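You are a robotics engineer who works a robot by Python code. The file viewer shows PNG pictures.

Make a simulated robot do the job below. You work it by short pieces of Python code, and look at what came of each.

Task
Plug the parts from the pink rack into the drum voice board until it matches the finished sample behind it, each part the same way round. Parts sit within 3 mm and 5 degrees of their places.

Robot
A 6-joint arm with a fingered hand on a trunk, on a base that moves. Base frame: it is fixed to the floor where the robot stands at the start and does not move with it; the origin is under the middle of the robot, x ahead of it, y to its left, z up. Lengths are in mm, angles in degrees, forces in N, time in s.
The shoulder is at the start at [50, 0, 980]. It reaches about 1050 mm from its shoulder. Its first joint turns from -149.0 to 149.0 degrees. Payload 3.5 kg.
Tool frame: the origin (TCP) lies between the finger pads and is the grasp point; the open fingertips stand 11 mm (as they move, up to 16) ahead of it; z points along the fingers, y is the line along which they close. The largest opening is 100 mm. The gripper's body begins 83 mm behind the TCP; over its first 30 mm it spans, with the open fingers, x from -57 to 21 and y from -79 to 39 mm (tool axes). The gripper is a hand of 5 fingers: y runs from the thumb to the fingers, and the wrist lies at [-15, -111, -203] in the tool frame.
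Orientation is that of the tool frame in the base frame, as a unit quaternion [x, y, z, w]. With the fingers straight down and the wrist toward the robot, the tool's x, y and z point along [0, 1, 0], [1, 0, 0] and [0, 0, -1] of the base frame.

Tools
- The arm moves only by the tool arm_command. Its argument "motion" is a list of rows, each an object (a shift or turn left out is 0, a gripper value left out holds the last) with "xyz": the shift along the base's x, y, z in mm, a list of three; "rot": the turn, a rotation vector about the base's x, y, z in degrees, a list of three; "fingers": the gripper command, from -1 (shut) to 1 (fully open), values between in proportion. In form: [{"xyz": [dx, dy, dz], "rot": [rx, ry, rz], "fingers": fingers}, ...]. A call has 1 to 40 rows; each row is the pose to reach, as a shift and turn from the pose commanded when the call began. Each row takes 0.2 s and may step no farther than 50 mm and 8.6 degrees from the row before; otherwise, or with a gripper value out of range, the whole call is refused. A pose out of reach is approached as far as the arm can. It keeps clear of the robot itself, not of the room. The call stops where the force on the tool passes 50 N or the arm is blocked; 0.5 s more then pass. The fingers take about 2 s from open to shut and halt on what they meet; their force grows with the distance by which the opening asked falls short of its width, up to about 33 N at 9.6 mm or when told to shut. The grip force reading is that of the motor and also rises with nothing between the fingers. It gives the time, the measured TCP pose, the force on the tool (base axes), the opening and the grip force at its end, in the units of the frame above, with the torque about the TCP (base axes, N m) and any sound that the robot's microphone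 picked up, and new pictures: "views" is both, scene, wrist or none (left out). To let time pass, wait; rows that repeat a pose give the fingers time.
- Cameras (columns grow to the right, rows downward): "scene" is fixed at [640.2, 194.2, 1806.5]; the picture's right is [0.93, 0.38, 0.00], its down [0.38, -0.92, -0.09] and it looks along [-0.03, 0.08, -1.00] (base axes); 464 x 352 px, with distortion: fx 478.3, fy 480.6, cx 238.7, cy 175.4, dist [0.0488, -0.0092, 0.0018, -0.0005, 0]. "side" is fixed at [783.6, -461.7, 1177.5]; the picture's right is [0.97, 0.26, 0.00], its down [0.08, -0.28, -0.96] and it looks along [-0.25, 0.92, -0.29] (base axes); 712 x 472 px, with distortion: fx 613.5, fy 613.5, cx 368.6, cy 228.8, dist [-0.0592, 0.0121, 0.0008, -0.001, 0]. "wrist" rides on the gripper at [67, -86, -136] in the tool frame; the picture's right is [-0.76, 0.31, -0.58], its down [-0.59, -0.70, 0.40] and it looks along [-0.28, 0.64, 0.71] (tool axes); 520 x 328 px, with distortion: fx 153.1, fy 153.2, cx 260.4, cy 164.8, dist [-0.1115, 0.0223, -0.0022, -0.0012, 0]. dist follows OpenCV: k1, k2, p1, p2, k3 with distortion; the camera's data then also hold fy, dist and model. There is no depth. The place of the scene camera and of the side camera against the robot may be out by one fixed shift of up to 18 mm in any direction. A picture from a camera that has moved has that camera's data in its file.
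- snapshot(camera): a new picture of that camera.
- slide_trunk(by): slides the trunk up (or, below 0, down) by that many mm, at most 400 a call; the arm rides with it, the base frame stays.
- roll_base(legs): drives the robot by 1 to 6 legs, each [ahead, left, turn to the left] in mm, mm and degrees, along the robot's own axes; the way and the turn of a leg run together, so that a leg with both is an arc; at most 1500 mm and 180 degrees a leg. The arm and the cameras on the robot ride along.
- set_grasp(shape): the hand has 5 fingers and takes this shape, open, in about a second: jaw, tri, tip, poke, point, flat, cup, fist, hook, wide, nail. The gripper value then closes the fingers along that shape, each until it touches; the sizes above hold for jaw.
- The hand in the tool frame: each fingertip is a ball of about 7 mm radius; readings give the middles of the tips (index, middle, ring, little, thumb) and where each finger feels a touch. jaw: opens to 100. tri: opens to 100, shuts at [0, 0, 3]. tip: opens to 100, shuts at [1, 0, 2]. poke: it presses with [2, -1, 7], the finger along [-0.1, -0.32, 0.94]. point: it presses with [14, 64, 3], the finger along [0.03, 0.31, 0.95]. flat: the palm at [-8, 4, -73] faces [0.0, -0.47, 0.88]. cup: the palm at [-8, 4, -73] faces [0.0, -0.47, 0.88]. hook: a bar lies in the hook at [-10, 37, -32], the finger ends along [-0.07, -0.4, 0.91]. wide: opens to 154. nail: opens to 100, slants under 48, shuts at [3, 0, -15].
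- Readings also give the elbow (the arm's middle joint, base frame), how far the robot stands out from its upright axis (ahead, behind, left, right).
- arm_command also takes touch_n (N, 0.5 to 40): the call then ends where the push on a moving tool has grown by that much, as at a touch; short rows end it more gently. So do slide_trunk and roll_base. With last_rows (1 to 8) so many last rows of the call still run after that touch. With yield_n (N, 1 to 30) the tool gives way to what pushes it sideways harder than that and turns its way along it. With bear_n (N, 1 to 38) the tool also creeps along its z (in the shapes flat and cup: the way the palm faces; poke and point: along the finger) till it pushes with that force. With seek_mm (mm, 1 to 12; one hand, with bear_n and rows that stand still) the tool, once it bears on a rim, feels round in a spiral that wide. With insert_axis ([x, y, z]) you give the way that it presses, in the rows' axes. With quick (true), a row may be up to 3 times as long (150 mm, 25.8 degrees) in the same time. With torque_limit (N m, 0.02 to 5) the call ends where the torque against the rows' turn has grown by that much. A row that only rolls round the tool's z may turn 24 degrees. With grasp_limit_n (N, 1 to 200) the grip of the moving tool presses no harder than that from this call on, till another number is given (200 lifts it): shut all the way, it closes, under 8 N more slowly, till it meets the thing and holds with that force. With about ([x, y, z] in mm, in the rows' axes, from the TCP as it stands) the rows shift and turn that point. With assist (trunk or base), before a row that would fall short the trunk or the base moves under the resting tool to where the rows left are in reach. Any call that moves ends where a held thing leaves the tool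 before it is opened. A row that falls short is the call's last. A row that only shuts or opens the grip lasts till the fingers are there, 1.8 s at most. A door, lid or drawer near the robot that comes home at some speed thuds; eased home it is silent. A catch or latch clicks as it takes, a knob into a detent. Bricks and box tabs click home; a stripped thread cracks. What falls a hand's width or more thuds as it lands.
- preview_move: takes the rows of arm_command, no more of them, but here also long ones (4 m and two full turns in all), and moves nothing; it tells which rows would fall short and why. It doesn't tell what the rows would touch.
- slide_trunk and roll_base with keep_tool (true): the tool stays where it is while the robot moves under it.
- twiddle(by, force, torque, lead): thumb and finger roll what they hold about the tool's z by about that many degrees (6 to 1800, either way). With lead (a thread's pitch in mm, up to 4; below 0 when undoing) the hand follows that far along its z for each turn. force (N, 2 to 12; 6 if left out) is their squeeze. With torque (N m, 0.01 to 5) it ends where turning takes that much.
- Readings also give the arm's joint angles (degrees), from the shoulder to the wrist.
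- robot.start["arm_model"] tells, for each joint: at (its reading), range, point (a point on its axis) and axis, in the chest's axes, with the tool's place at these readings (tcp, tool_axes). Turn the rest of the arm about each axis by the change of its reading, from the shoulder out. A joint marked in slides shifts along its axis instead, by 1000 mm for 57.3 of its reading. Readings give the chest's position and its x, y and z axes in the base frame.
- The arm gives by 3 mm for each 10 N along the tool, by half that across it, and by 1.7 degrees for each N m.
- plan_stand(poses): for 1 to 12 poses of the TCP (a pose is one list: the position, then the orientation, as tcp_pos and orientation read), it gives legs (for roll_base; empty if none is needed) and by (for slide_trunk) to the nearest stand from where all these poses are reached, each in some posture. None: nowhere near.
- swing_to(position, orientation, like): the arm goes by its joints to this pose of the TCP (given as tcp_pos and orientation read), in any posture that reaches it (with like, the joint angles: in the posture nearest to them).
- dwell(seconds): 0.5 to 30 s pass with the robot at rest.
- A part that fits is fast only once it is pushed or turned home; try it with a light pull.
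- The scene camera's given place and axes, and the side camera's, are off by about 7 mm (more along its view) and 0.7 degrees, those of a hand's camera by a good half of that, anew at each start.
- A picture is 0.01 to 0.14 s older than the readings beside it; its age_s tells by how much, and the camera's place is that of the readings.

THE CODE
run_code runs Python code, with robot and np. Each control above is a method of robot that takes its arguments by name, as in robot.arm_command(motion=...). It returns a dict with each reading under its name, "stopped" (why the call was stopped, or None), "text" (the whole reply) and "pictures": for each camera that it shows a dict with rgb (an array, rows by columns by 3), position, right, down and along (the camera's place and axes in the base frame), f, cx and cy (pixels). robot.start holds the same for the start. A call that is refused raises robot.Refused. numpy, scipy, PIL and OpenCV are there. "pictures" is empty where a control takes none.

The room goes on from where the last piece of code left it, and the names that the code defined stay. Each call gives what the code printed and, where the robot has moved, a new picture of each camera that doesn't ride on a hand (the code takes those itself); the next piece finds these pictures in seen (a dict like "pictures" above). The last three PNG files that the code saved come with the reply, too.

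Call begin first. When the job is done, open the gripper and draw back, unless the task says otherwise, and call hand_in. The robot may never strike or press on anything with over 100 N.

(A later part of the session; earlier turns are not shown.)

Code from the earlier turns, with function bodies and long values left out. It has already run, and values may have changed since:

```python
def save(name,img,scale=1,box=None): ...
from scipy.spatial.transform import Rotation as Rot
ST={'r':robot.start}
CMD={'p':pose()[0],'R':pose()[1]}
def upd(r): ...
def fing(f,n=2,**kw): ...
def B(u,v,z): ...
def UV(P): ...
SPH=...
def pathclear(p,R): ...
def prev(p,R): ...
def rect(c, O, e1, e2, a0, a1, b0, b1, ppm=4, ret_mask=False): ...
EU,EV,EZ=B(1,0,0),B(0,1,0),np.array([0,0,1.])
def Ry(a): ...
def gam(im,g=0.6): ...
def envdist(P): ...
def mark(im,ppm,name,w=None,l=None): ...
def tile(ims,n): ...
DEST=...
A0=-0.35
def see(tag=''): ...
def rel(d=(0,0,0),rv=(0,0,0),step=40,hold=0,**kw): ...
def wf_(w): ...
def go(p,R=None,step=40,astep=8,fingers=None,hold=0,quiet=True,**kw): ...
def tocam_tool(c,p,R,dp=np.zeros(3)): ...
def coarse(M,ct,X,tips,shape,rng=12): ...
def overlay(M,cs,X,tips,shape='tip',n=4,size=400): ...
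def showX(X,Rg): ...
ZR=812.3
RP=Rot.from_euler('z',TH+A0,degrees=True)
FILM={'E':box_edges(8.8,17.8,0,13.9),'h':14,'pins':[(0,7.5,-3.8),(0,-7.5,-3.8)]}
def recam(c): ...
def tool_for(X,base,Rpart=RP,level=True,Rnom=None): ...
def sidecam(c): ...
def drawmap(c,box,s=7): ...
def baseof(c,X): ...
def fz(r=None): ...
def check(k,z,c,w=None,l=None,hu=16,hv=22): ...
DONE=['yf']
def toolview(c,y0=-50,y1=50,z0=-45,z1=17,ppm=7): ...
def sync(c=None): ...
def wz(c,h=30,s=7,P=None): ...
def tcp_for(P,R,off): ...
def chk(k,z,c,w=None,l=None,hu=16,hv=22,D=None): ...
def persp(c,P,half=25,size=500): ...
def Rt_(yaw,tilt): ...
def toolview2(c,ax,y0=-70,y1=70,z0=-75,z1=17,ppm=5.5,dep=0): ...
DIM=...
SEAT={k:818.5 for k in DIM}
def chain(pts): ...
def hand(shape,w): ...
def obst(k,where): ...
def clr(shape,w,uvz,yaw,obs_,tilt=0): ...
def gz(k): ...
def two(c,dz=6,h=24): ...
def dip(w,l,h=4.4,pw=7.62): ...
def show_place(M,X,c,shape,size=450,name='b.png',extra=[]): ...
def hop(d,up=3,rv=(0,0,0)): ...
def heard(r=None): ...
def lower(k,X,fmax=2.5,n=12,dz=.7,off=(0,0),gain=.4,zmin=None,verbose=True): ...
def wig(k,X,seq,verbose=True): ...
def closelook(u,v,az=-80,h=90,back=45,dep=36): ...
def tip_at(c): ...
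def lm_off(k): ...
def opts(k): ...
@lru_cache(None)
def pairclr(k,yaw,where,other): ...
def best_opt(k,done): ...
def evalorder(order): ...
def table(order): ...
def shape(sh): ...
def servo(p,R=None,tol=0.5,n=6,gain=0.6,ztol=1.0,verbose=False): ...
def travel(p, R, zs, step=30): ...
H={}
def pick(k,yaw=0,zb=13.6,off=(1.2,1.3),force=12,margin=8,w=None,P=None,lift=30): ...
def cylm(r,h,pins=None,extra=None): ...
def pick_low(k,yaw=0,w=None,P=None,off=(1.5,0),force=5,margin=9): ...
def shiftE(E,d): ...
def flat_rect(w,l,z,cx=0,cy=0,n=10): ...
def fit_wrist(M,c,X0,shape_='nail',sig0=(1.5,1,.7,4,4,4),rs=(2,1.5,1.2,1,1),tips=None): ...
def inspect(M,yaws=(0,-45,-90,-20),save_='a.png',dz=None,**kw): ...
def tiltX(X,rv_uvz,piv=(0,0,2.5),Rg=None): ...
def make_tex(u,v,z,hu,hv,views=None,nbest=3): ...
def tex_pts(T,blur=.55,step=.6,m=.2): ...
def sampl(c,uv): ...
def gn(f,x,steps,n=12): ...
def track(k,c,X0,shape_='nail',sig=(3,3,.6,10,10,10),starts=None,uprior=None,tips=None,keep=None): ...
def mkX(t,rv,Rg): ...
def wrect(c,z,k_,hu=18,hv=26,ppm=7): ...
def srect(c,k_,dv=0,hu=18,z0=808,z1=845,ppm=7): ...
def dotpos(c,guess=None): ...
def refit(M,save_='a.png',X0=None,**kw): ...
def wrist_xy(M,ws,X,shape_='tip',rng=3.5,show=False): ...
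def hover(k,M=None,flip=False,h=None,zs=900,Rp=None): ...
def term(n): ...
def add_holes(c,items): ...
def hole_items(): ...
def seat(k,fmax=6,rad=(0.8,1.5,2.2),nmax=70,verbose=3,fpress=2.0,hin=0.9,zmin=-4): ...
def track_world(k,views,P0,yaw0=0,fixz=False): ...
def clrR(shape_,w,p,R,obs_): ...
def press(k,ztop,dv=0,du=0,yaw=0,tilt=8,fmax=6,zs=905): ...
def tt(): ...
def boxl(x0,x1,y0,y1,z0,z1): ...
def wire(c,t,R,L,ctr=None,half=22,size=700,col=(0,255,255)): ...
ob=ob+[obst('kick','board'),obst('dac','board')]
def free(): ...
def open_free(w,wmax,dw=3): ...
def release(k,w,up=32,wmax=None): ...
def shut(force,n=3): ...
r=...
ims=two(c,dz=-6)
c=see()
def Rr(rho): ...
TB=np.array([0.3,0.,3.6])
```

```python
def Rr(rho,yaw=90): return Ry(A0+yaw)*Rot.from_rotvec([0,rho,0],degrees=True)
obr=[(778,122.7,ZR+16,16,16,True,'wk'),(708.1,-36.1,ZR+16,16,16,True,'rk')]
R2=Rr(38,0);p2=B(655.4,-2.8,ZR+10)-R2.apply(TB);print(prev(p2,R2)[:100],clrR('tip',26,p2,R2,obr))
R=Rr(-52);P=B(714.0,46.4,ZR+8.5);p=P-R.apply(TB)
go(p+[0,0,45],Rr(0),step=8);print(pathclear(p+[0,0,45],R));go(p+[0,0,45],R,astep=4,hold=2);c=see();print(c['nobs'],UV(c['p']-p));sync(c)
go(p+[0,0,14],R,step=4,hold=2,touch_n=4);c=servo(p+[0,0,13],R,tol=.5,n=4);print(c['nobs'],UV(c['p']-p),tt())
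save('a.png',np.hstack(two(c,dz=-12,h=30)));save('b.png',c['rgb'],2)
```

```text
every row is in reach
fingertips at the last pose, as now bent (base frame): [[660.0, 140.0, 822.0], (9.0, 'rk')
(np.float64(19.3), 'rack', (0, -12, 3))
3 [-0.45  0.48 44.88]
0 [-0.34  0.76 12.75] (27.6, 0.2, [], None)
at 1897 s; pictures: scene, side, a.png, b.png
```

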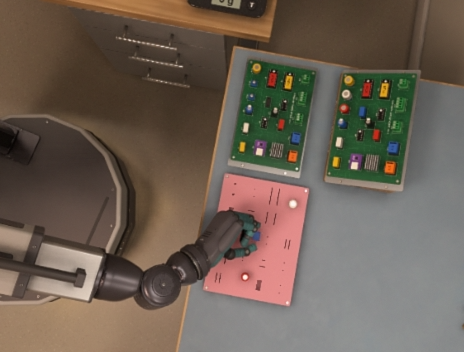

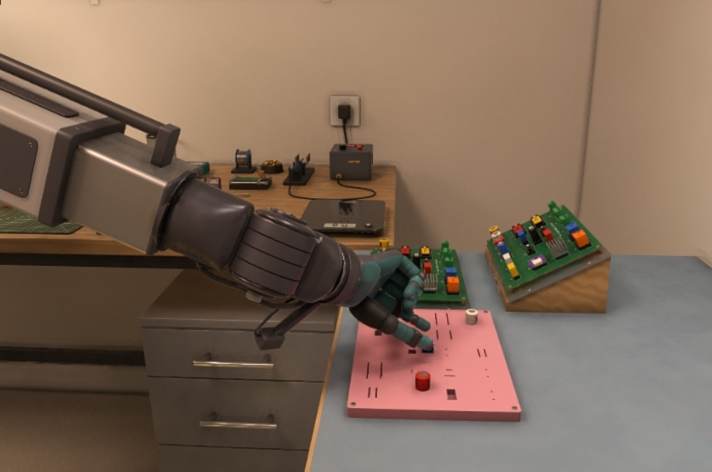

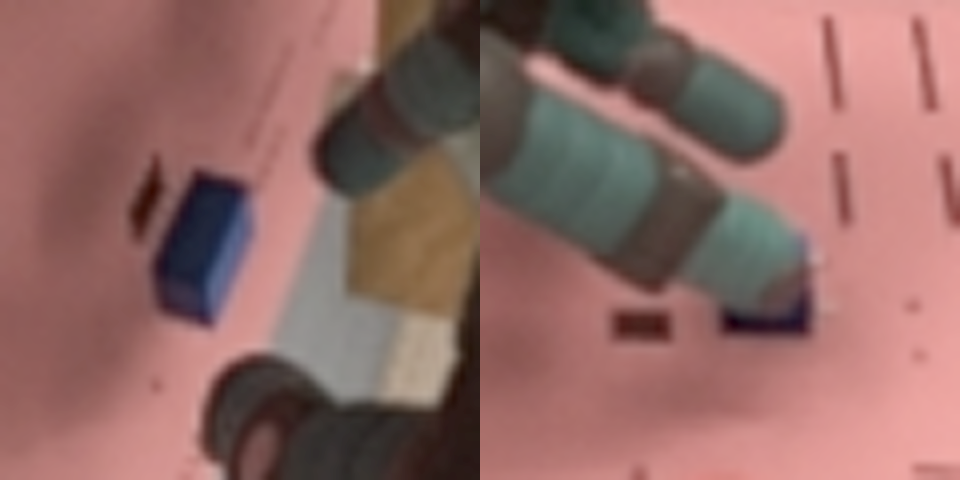

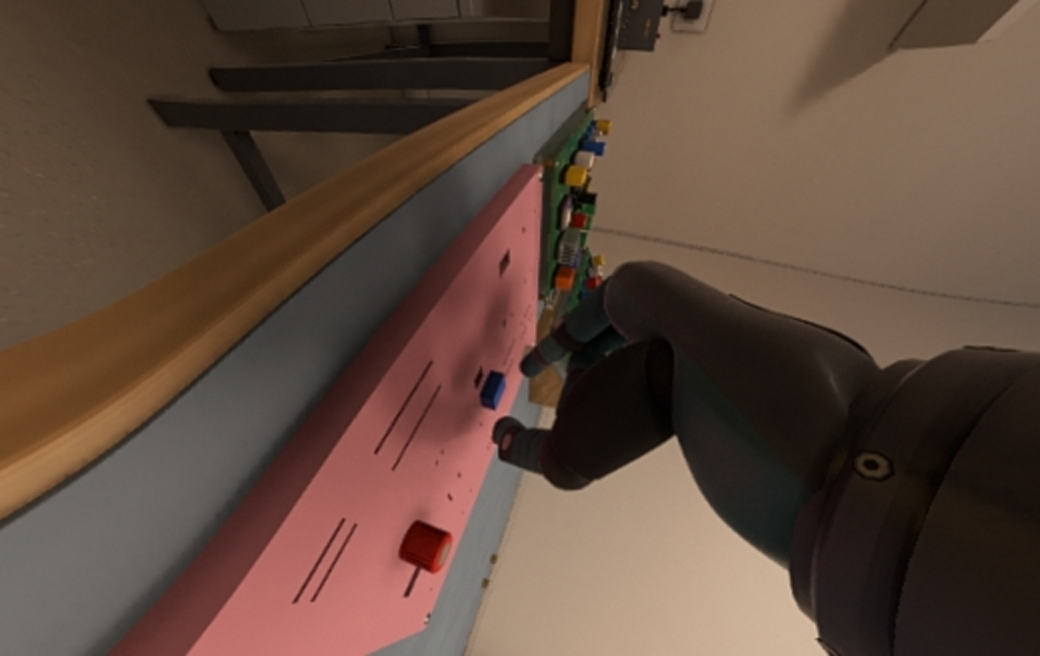

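```python
r=go(CMD['p']+B(-.3,-.5,-9),step=1.5,touch_n=2.5);print(r['stopped'],tt());assert not r['stopped']
for i in range(9):
    r=rel([0,0,-.7],hold=3)
    if fz()[2]>.9 or any(r.get('touch') or []): break
c=see();print('down',UV(c['p']-p),fz(),tt());ims=two(c,dz=-4)
rel([0,0,.5],hold=2)
assert shut(9)
c=see();cg=c;print(UV(c['p']-p));ims+=two(c,dz=-4)
for i in range(3):
    r=rel([0,0,1.5],hold=3);print(fz(),tt(),heard())
    if r['stopped']: break
for i in range(2):
    r=upd(robot.dwell(seconds=3));print('dwell',tt())
c=see();print(UV(c['p']-p));ims+=two(c,dz=-4)
save('a.png',tile(ims[0::2]+ims[1::2],3))
```

```text
None (27.6, 0.0, [], None)
down [-0.05 -2.32 -1.08] [-0.22 -0.03  0.17] (27.5, 0.1, [[3.9, -24.6, 11.8]], None)
shut (15.0, 4.6, [[0.5, 11.6, 3.5], [0.0, -6.0, 3.3]], None) [0.1, 16.6, 3.8] [0.3, -12.0, 3.6] [-0.06 -0.03  0.52]
shut (13.6, 6.9, [[0.4, 12.4, 3.2], [0.0, -5.4, 3.1]], None) [0.3, 15.8, 2.6] [0.3, -12.0, 3.6] [ 0.12 -0.04  0.14]
[-0.04 -2.26 -1.08]
[ 0.03 -0.07  0.26] (12.6, 7.8, [[0.9, 11.6, 2.6], [0.9, -7.3, 3.8]], None) 
[-0.23 -0.13  0.33] (12.6, 8.4, [[1.3, 11.4, 3.0], [0.7, -6.8, 3.9]], None) 
[-0.08 -0.13  0.09] (12.6, 8.8, [[0.9, 11.2, 3.8], [1.1, -7.4, 3.0]], None) 
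dwell (12.7, 8.8, [[-0.3, 11.6, 2.6], [0.0, -6.7, 3.3]], None)
dwell (12.7, 8.6, [[-0.8, 10.9, 2.4], [0.0, -6.0, 3.4]], None)
[-0.27 -0.03  4.33]
at 1916 s; pictures: scene, side, a.png
```

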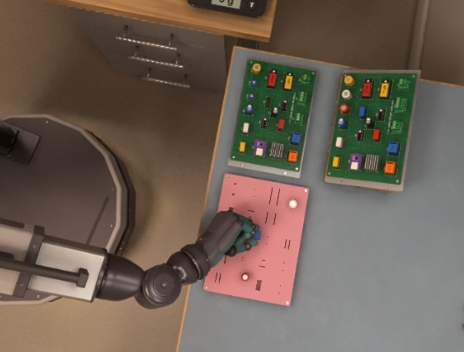

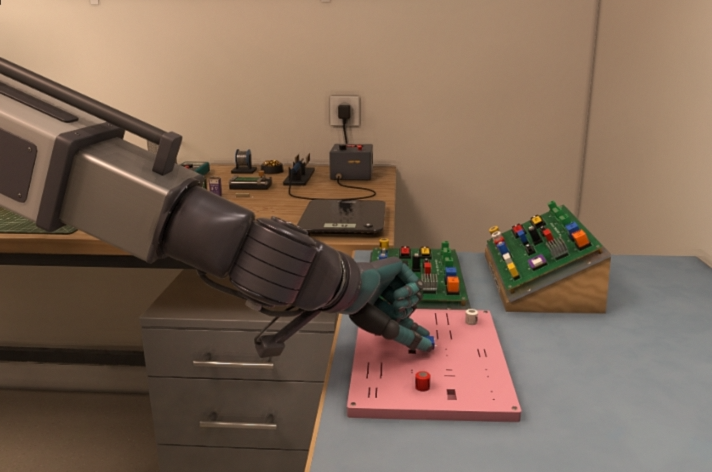

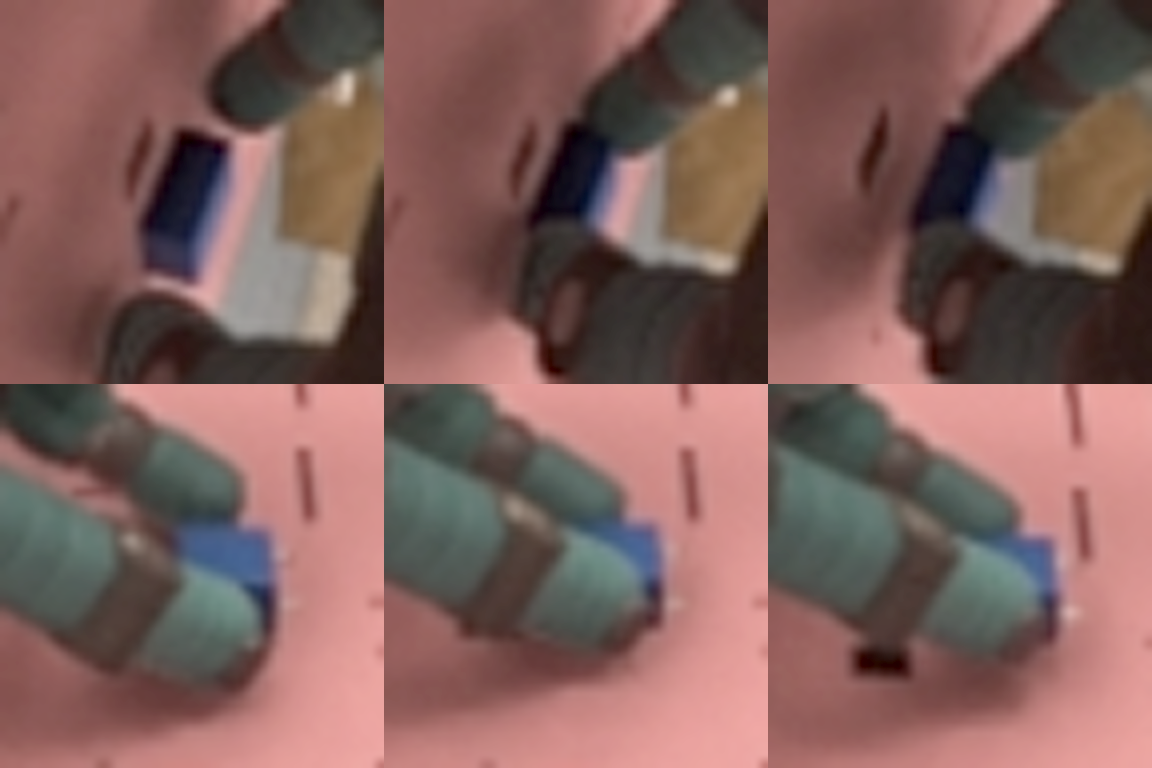

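```python
Rl=RP*Rot.from_rotvec([0,-90,0],degrees=True)
Xb=(cg['R'].inv().apply(B(723.5,46.4,ZR+4.5)-cg['p']),cg['R'].inv()*Rl);print(Xb[0])
Xb=(np.array([Xb[0][0],2.3,Xb[0][2]]),Xb[1])
r=rel([0,0,20],step=3,hold=1);assert not r['stopped']
r=go(CMD['p'],Rr(0),astep=4,hold=1);print(tt());assert not r['stopped']
r=go(B(670,10,850),Rr(0,0),step=8,astep=5,hold=1);print(tt());assert not r['stopped']
DEST['tmp']=(655.4,-2.8);SEAT['tmp']=ZR
Rp=Rot.from_euler('z',-90,degrees=True)*RP
p,R=tool_for(Xb,B(655.4,-2.8,ZR+8),Rp);print((Rr(0,0).inv()*R).as_rotvec(degrees=True),UV(p),clrR('tip',26,p-[0,0,8],R,obr))
r=go(p+[0,0,18],R,step=8,astep=4,hold=2);print(tt());assert not r['stopped']
c=see();sync(c);go(p,R,step=3,hold=2,touch_n=3);c=servo(p,R,tol=.5,n=4);print(baseof(c,Xb),c['nobs'],tt())
FL=boxl(-4.5,4.5,-9,9,0,14)+[((0,s*7.5,0),(0,s*7.5,-3)) for s in(-1,1)]
s_=sidecam(c);ct=tocam_tool(c,c['p'],c['R'])
save('a.png',np.hstack([wire(ct,*Xb,FL,half=26),wire(s_,c['p']+c['R'].apply(Xb[0]),c['R']*Xb[1],FL,half=26)]))
save('b.png',mark(gam(rect(c,B(655.4,-2.8,ZR),EU,EV,-22,22,-26,26,10),.7),10,''))
```

```text
[-3.29  2.37 12.89]
(12.6, 8.4, [[1.2, 12.0, 3.1], [1.0, -6.0, 3.3]], None)
(12.5, 8.4, [[0.6, 11.9, 2.8], [-0.6, -5.9, 3.2]], None)
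[ 0.25 38.14  0.08] [653.12  -8.16 832.48] (9.9, 'rk')
(12.5, 8.7, [[1.2, 10.6, 3.1], [1.4, -5.8, 3.2]], None)
[655.21  -3.22 820.26] 4 (12.5, 8.5, [[0.8, 11.3, 2.8], [1.7, -6.2, 2.9]], None)
at 1929 s; pictures: scene, side, a.png, b.png
```

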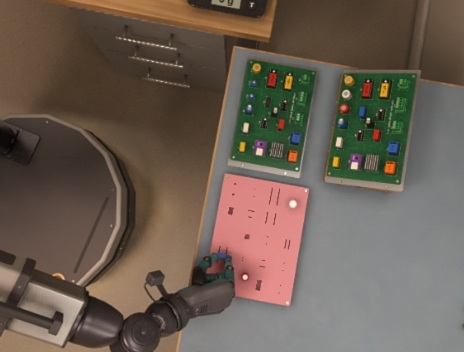

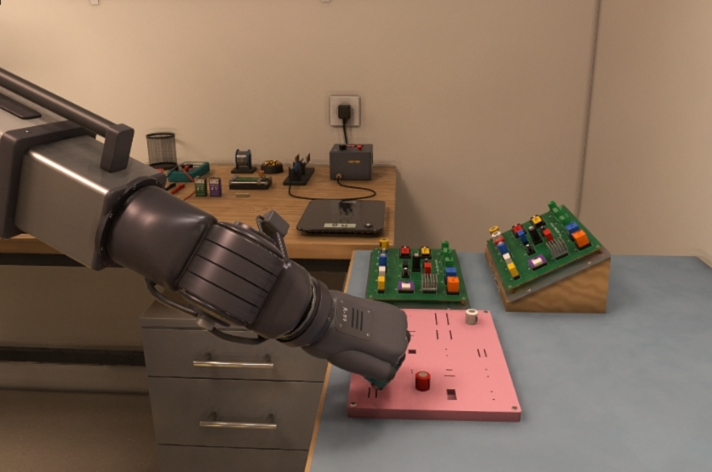

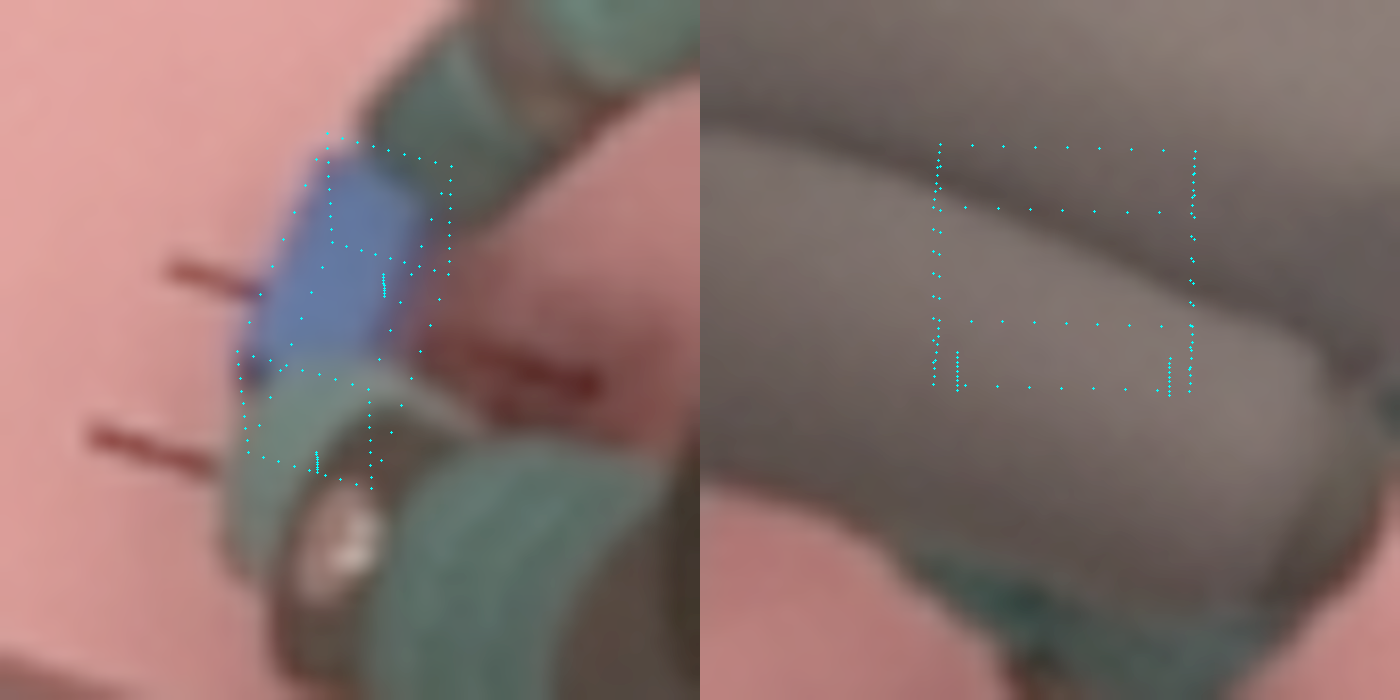

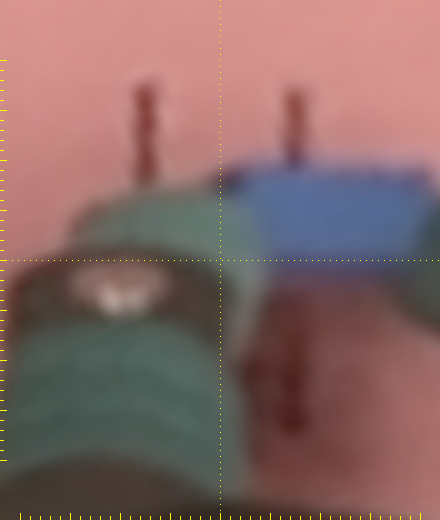

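```python
c,why=lower('tmp',Xb,fmax=1.2,n=14,dz=.7,zmin=ZR-.6);print(why,tt())
ct=tocam_tool(c,c['p'],c['R'])
save('a.png',wire(ct,*Xb,FL,half=26))
```

```text
[ 0.62 -0.54  6.84] F [ 0.28 -0.09  0.02] w 12.5
   [0.09 0.01 6.16] F [-0.06  0.14  0.1 ] w 12.5
   [-0.11 -0.25  4.96] F [-0.1  -0.11 -0.35] w 12.5
   [0.03 0.6  4.06] F [-0.39 -0.02  0.31] w 12.5
   [0.03 0.54 4.07] F [0.07 0.05 0.29] w 12.5
   [0.02 0.55 4.06] F [ 0.16  0.11 -0.27] w 12.5
   [ 0.13 -0.22  3.45] F [-0.26  0.08  0.1 ] w 12.5
   [ 0.34 -0.15  1.98] F [ 0.25 -0.   -0.01] w 12.5
   [ 0.33 -0.14  1.95] F [-0.08  0.04  0.15] w 12.5
   [ 0.25 -0.06  1.39] F [-0.79  0.25  1.24] w 14.3
force (14.3, 4.3, [[1.2, 10.8, 4.0], [0.9, -5.7, 3.0]], None)
at 1939 s; pictures: scene, side, a.png
```

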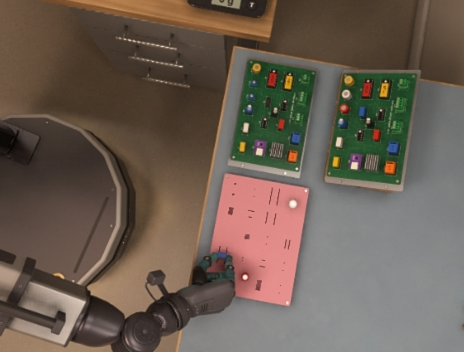

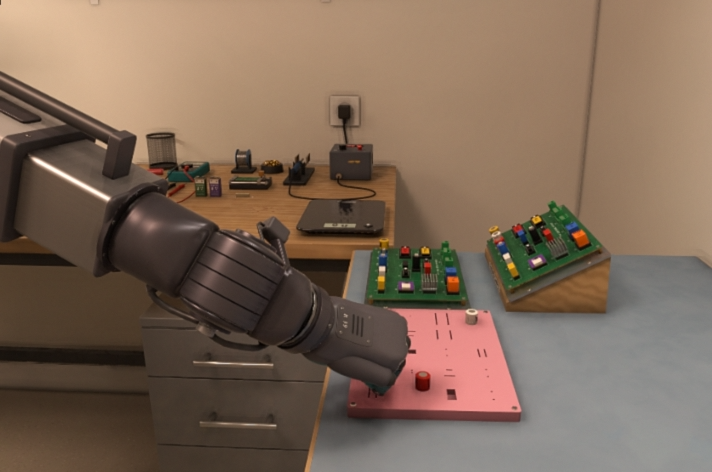

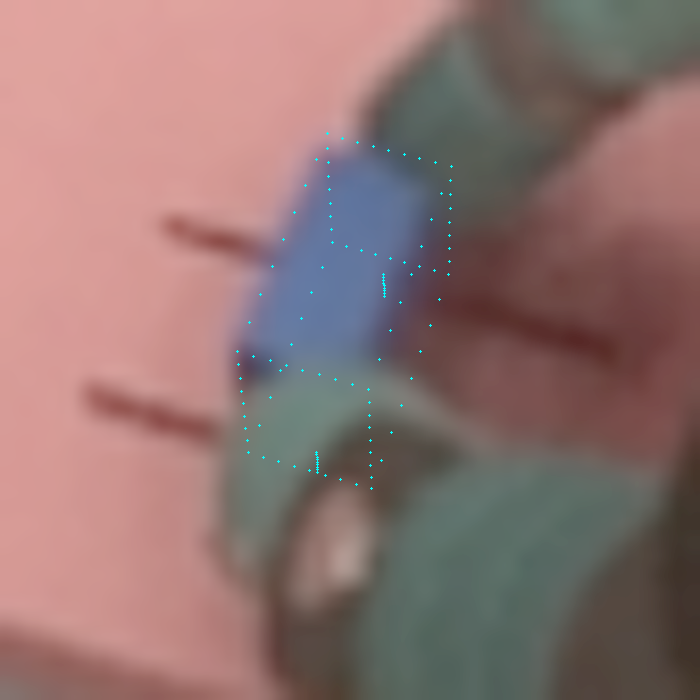

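```python
c,why=wig('tmp',Xb,[(-.7,0),(-1.4,0),(-2.1,0),(-1,0),(0,0),(.7,0),(1.4,0),(0,0)]);print(why,tt())
ct=tocam_tool(c,c['p'],c['R'])
save('a.png',wire(ct,*Xb,FL,half=26))
```

```text
[-0.7  0.   0. ] [-0.69 -0.89  1.  ] F [-0.63  0.17  1.63] 19.1
[-1.4  0.   0. ] [-0.47  0.39  0.69] F [-0.43  0.1   0.98] 18.3
[-2.1  0.   0. ] [-1.71 -0.13  1.33] F [ 0.3  -0.03  1.17] 14.5
[-1.  0.  0.] [-0.8  -0.07  0.58] F [0.36 0.31 1.93] 18.1
[0. 0. 0.] [0.29 1.05 1.17] F [-1.44 -0.14  1.19] 17.2
[0.7 0.  0. ] [ 0.59 -0.23  0.75] F [-2.27  0.59  1.86] 17.5
[1.4 0.  0. ] [ 0.53 -0.2   0.64] F [-2.03  0.66  1.31] 18.3
[0. 0. 0.] [-0.64 -0.17  0.79] F [-0.66  0.15  1.5 ] 13.8
 (13.8, 7.0, [[0.3, 11.5, 3.2], [1.7, -6.1, 4.0]], None)
at 1947 s; pictures: scene, side, a.png
```

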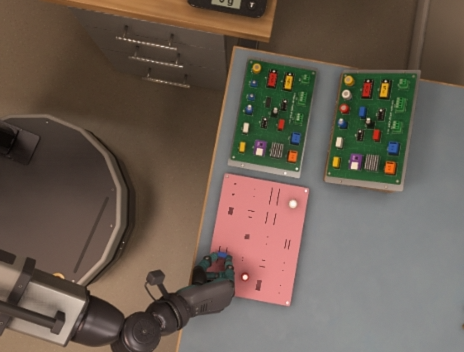

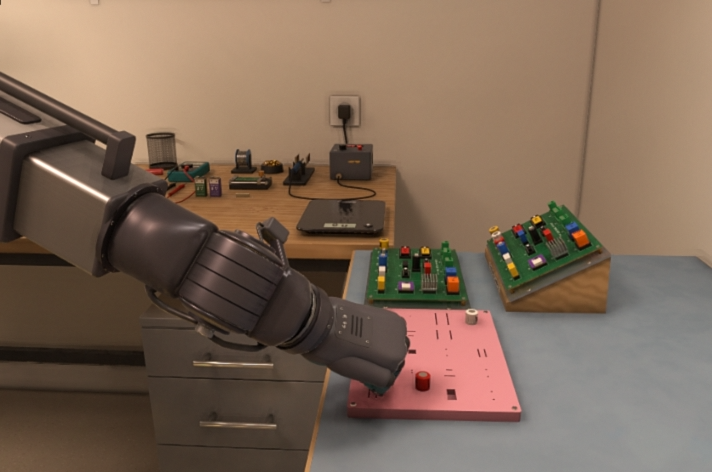

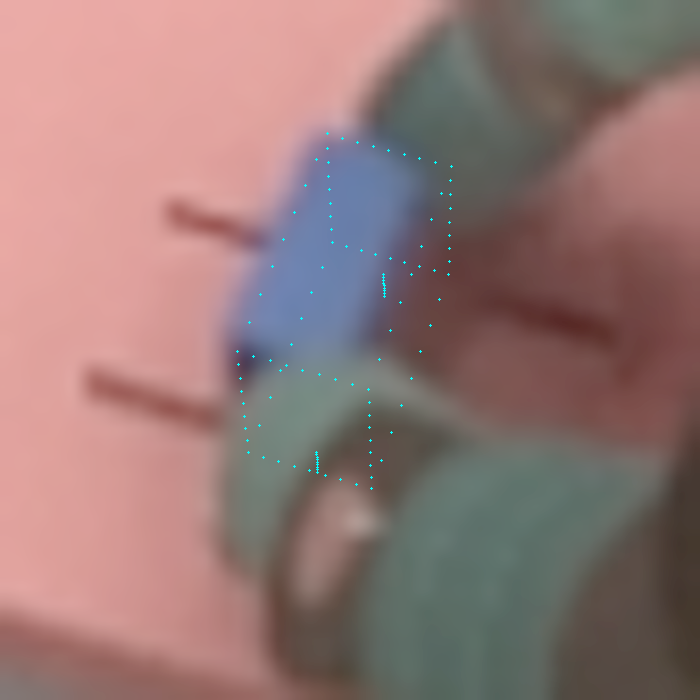

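```python
rel([0,0,1.3],hold=3);print(fz())
c,why=wig('tmp',Xb,[(0,0),(1,0),(2,0),(0,0),(-1.5,0),(-3,0),(0,0)]);print(why,tt())
ct=tocam_tool(c,c['p'],c['R'])
save('a.png',np.hstack([wire(ct,*Xb,FL,half=26),mark(gam(rect(c,B(655.4,-2.8,ZR+15),EU,EV,-25,25,-25,25,14),.7),14,'')]))
```

```text
[-0.05 -0.12 -0.3 ]
[0. 0. 0.] [-1.13  0.48  1.91] F [0.15 0.01 0.12] 18.0
[1. 0. 0.] [-0.16 -0.03  2.78] F [-1.6   0.02 -0.38] 17.4
[2. 0. 0.] [ 1.01 -0.25  2.3 ] F [-2.76  0.25 -0.28] 18.3
STOPPED stopped in row 2: the held thing left the tool; the commanded pose is now the measured one
[0. 0. 0.] [ 2.72 -0.19  2.1 ] F [0.79 0.34 0.1 ] 12.8
[-1.5  0.   0. ] [0.5 0.1 2.1] F [-0.04  0.12  0.08] 13.6
[-3.  0.  0.] [-1.3  -0.51  2.85] F [-0.07 -0.24 -0.09] 10.8
[0. 0. 0.] [1.81 0.05 2.71] F [ 0.11 -0.01  0.03] 8.5
 (8.5, 0.1, [], None)
at 1959 s; pictures: scene, side, a.png
```

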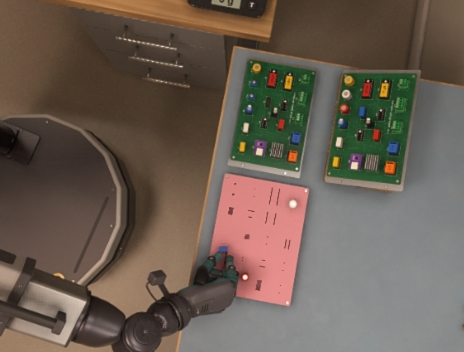

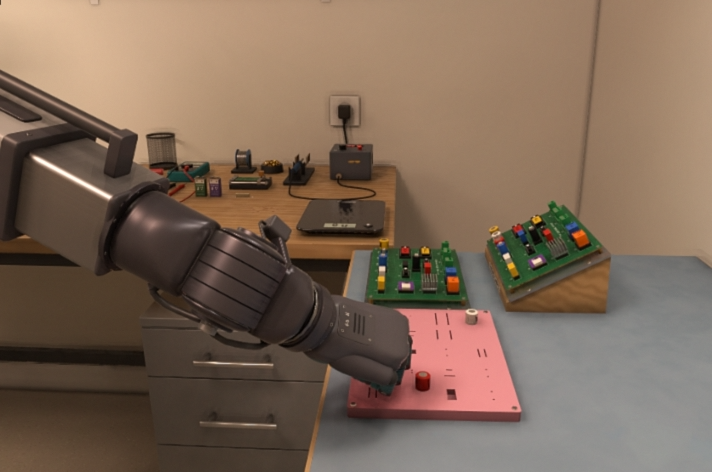

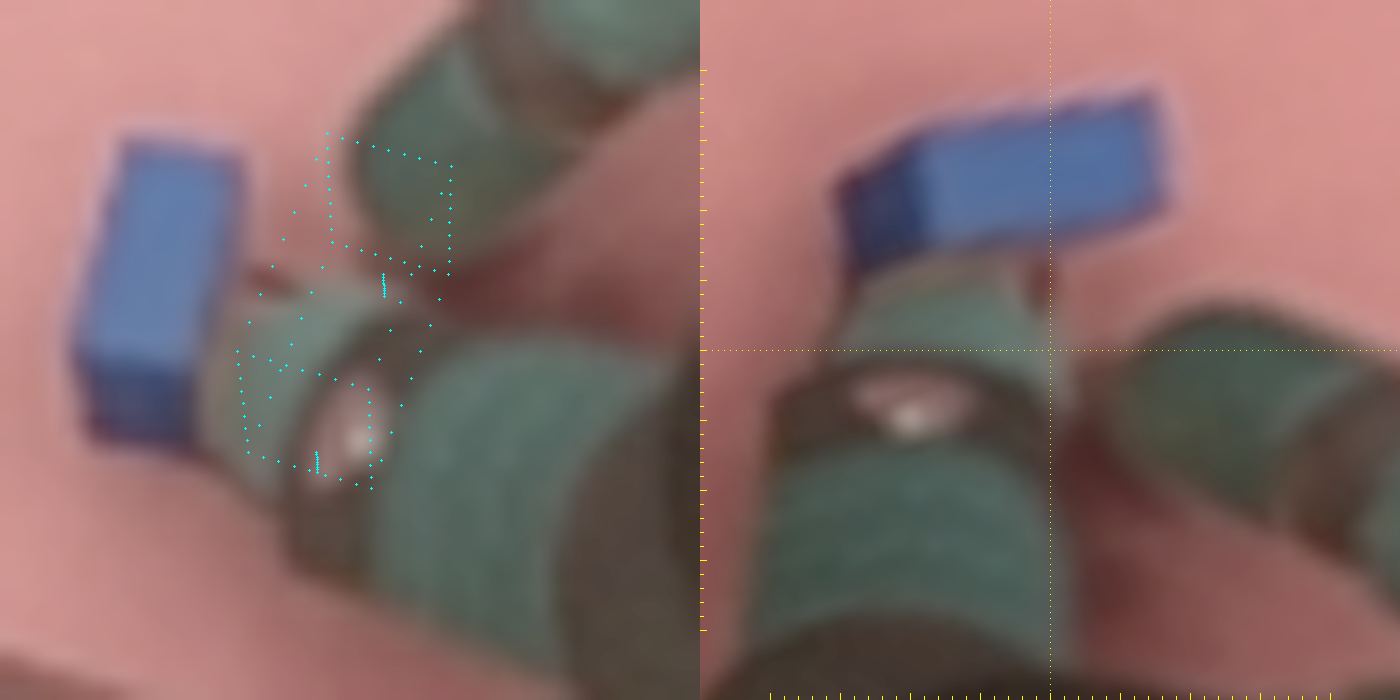

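```python
r=rel(B(0,-5,2),step=2,touch_n=3);r=rel([0,0,35],step=4,touch_n=3);print(r['stopped'])
go(B(655,10,880),Rr(0,0),step=10,astep=5,hold=2);fing(wf_(20),n=3);ca=see();sa=sidecam(ca)
go(B(660,20,875),Rr(0,-80),step=10,astep=6,hold=2);cb=see()
go(B(660,10,875),Rr(0,50),step=10,astep=6,hold=2);cc=see();print(ca['nobs'],cb['nobs'],cc['nobs'])
P=B(654,10,ZR+7)
save('a.png',np.hstack([persp(c,P,20,400) for c in(ca,cb,cc,sa)]))
save('b.png',np.hstack([mark(gam(rect(c,B(654,10,ZR+14),EU,EV,-20,20,-20,20,10),.7),10,'') for c in(ca,cb,cc)]))
```

```text
None
15 13 5
at 1977 s; pictures: scene, side, a.png, b.png
```

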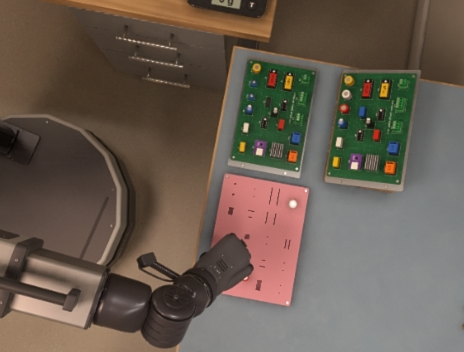

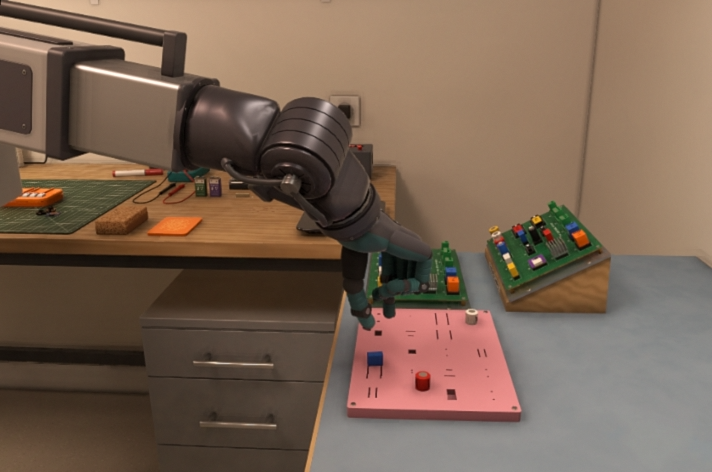

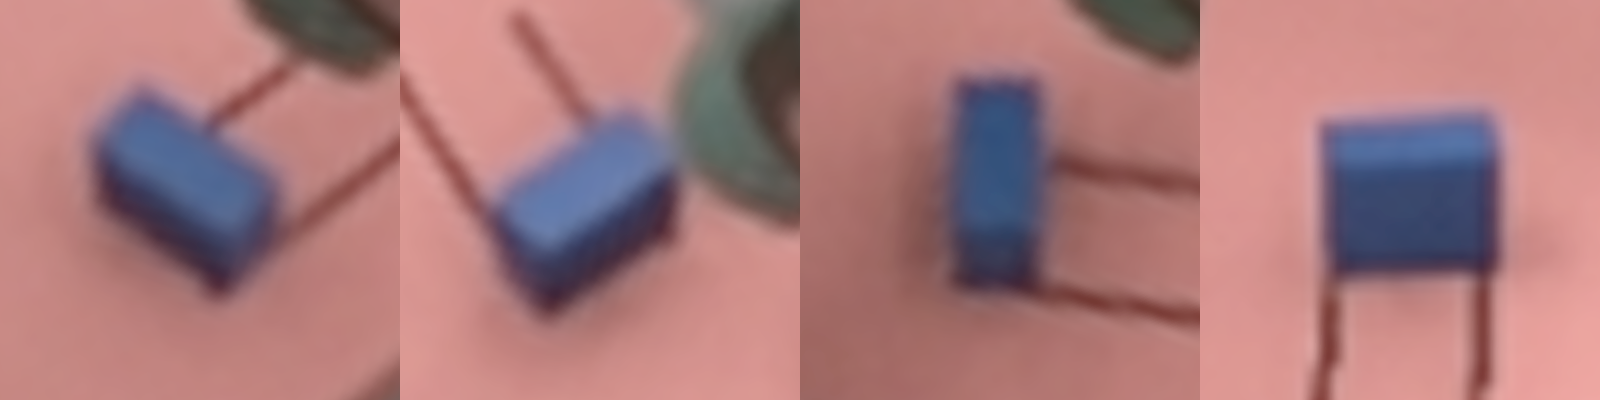

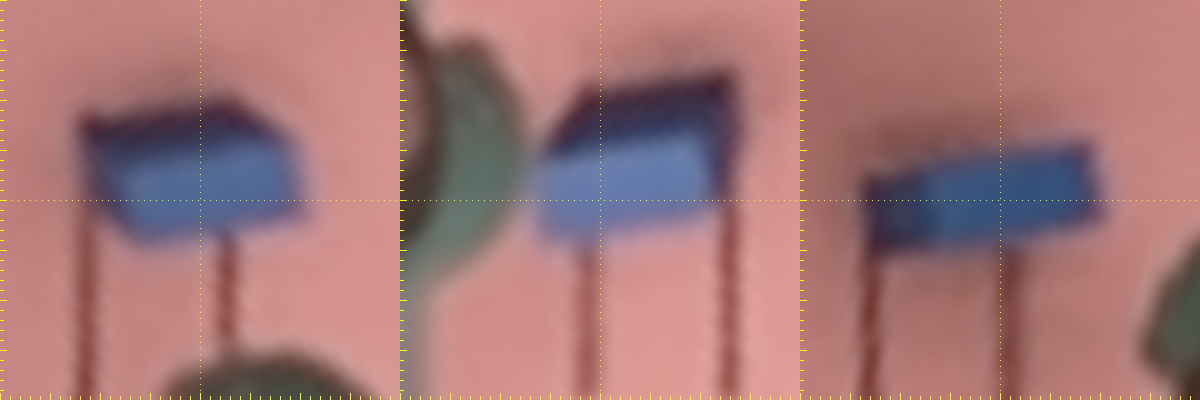

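```python
def pick2(k,P,yaw,w,zb=13.6,off=(.6,1.2),force=12,margin=9,Rpart=None,lift=30):
    R=Ry(A0+yaw);p=tcp_for(P,R,[*off,zb]);Rpart=RP if Rpart is None else Rpart
    if CMD['p'][2]<875: go(np.r_[CMD['p'][:2],880],step=15)
    shape('tip');fing(wf_(40),n=3);fing(wf_(w+margin),n=3)
    travel(p+[0,0,DIM[k][2]+4],R,880)
    c=servo(p+[0,0,DIM[k][2]+4],R,tol=.7,n=3);r=ST['r'];print('tips',r['fingertips'][0],r['fingertips'][4],r['gripper_width'])
    assert abs(r['fingertips'][0][1]+r['fingertips'][4][1])<3.5
    r=go(CMD['p']+[0,0,-(DIM[k][2]+3)],step=1.5,touch_n=4);assert not r['stopped']
    c=servo(p,R,tol=.5,ztol=.6);print('at',UV(c['p']-p),c['nobs'],tt())
    assert shut(force);c=see()
    X=(c['R'].inv().apply(P-c['p']),c['R'].inv()*Rpart);H.update(k=k,X0=X,X=X,cg=c,yaw=0)
    r=rel([0,0,6],step=1.2,hold=2);print('lift F',fz(),tt());assert not r['stopped']
    r=upd(robot.dwell(seconds=2));print(tt());assert r['gripper_force']>force*.6
    r=rel([0,0,lift],step=5,hold=1);print(tt());assert not r['stopped']
    T=[t for t in r['touch'] if t];H['X0']=(np.array([X[0][0],(T[0][1]+T[-1][1])/2-1,X[0][2]]),X[1])
k='bf';pick2(k,B(655.4,11.0,ZR),-79,9,Rpart=Rot.from_euler('z',-79,degrees=True)*RP,off=(.6,.8))
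inspect(FILM);print(tt())
```

```text
tips [0.1, 15.6, 2.3] [-0.1, -17.1, 2.3] 17.9
at [-0.26  0.37 -0.3 ] 11 (17.9, 0.1, [], None)
shut (7.9, 12.0, [[1.0, 7.0, 3.2], [0.0, -2.1, 1.6]], None) [1.5, 11.2, 3.0] [0.0, -8.2, 1.8] [ 0.01  0.02 -0.05]
lift F [ 0.18  0.27 -0.08] (7.8, 11.8, [[0.4, 6.9, 2.7], [-0.3, -1.8, 2.3]], None)
(7.8, 12.0, [[0.9, 8.1, 2.8], [0.4, -1.9, 1.4]], None)
(7.8, 11.9, [[1.3, 7.1, 3.7], [0.4, -1.7, 2.4]], None)
base in tool [ 0.72  1.7  13.22] tilt (u,v,z as held upright) [-0.22 -0.13  0.14]
base in tool [ 1.66  1.73 14.21] tilt (u,v,z as held upright) [0.15 1.67 1.88]
sd [0.31 0.27 0.21 0.4  0.23 0.43] view shifts 0.6384615643950246
(5.0, 11.9, [[1.7, 5.8, 3.1], [1.8, -3.2, 3.0]], None)
at 2019 s; pictures: scene, side, a.png
```

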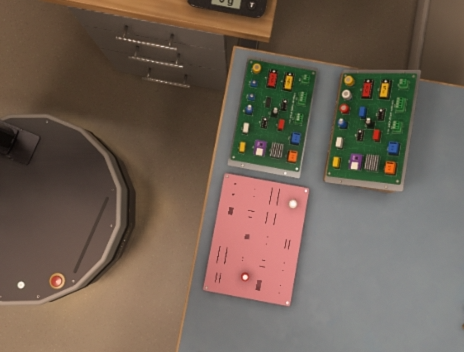

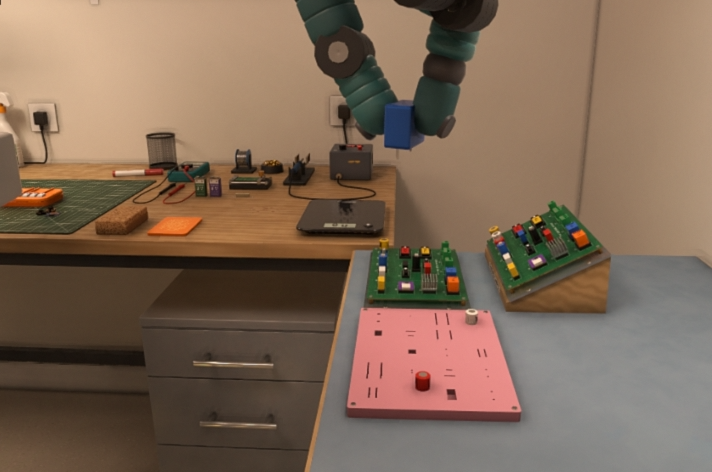

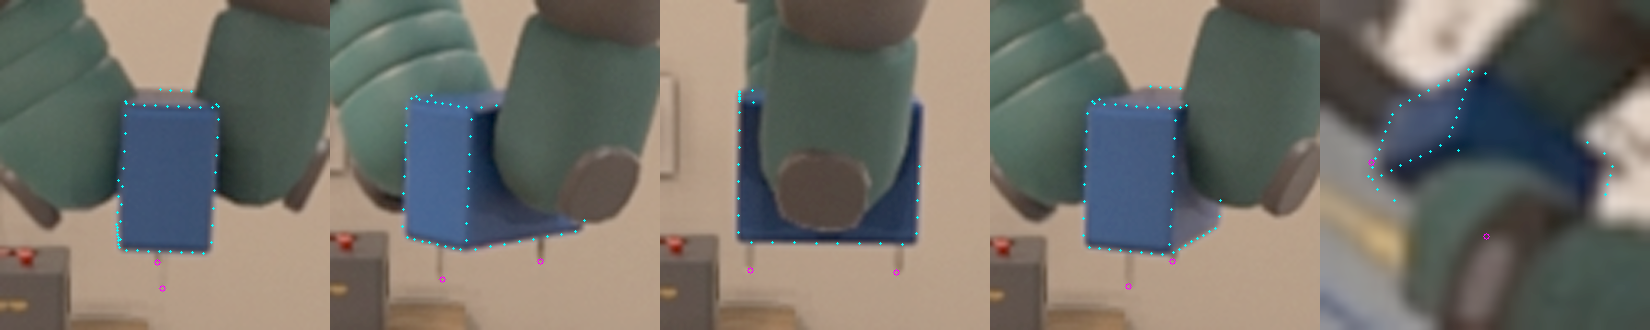

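```python
c=hover(k,FILM);c,ok=seat(k);print(ok,tt(),ST['r']['fingertips'][0],ST['r']['fingertips'][4])
save('a.png',np.hstack(two(c,dz=-8)))
```

```text
wrist corr [ 0.5  -0.25] [array([ 0.  , -0.75]), array([ 1.  , -0.75])] touch [[2.7, 6.6, 2.2], None, None, None, [1.6, -3.3, 3.1]]
hover [ 0.33 -0.24  6.41] 12 F [-0.12  0.04 -0.46]
   >> heard: snap
go [0.13 0.4  2.01] F [0.48 0.86 0.91]
go [0.39 0.08 1.91] F [0.6  0.08 0.45]
go [0.58 0.23 0.42] F [ 2.58  0.52 -0.46]
steps 9 blocked at None seated [0.34 0.13 0.18] [3.52 0.26 0.65]
True (3.6, 11.9, [[2.6, 6.2, 2.8], [2.2, -3.4, 1.3]], None) [2.8, 10.1, 2.2] [1.7, -7.9, 1.6]
at 2043 s; pictures: scene, side, a.png
```

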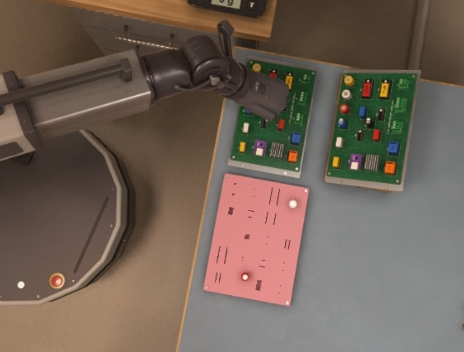

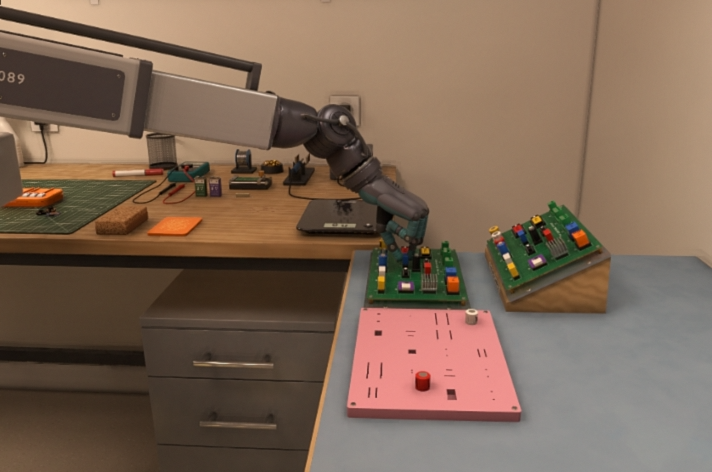

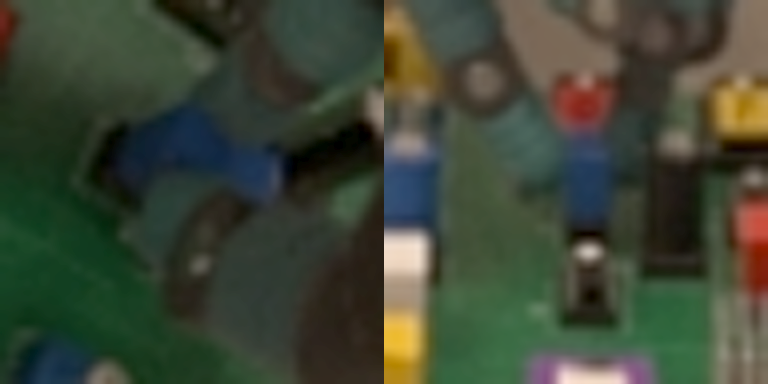

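```python
for i in range(5):
    F=fz();r=rel(B(np.clip(F[0]*.2,-.6,.6),0,-.5 if F[2]<3 else 0),hold=3);print(fz(),heard())
    if fz()[2]>3 and abs(fz()[0])<1.5: break
release(k,17,34,wmax=23)
c=see();save('b.png',wrect(c,832.5,'bf',hu=22,hv=22,ppm=10));print(DONE)
```

```text
[ 2.53 -0.62  3.03] 
[ 1.91 -0.13  3.41] 
[-0.1   0.79  3.03] 
open 17 (17.9, 0.0, [], None) [1.3, 16.1, 2.7] [-0.3, -15.8, 2.5] [0.14 0.45 0.97] 
t 2052.3 p [692.85 319.91 864.2 ] F [0.85 0.12 0.  ] w 17.9 gf 0.0 tips [1.3, 16.1, 2.7] [-0.3, -15.8, 2.5] [] 
['yf', 'ic_a', 'wf', 'bc', 'bell', 'ic_b', 'hs', 'orel', 't4', 't3', 'brel', 'yk', 't2', 'rf', 'kc', 'kick', 'dac', 'bf']
at 2052 s; pictures: scene, side, b.png
```

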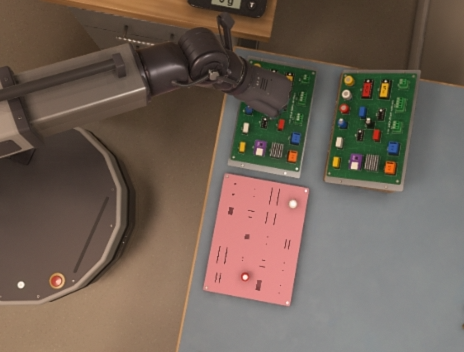

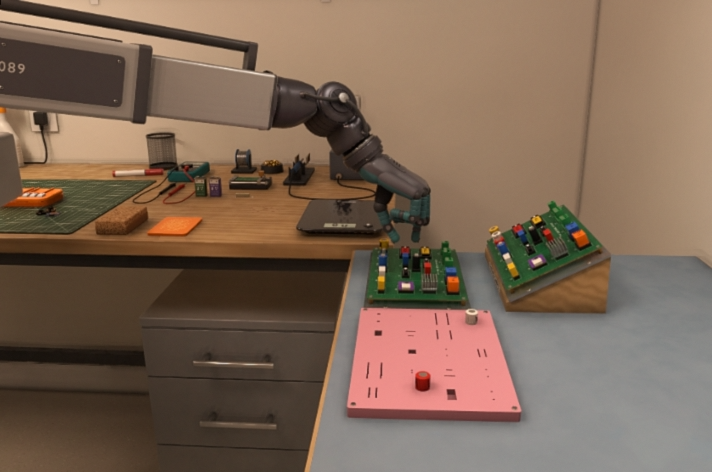

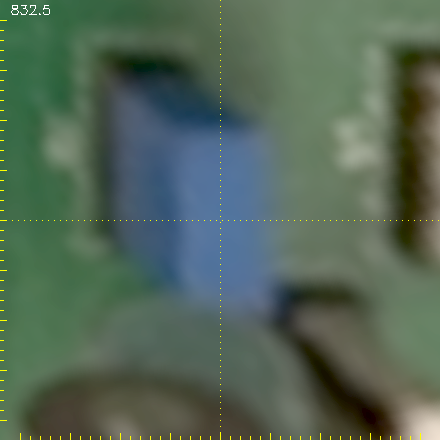

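```python
ob=ob+[obst('bf','board')]
go(np.r_[CMD['p'][:2],890],step=15);fing(wf_(40),n=3)
vs=[]
for P,yaw in((B(775,100,880),-50),(B(775,105,875),0)):
    go(P,Ry(A0+yaw),step=25,astep=7,hold=2);c=see();vs.append(c);print(c['nobs'])
save('a.png',np.hstack([chk('wk',ZR+16,c,16,16,hu=18,hv=18) for c in vs]),2)
```

```text
6
19
at 2059 s; pictures: scene, side, a.png
```

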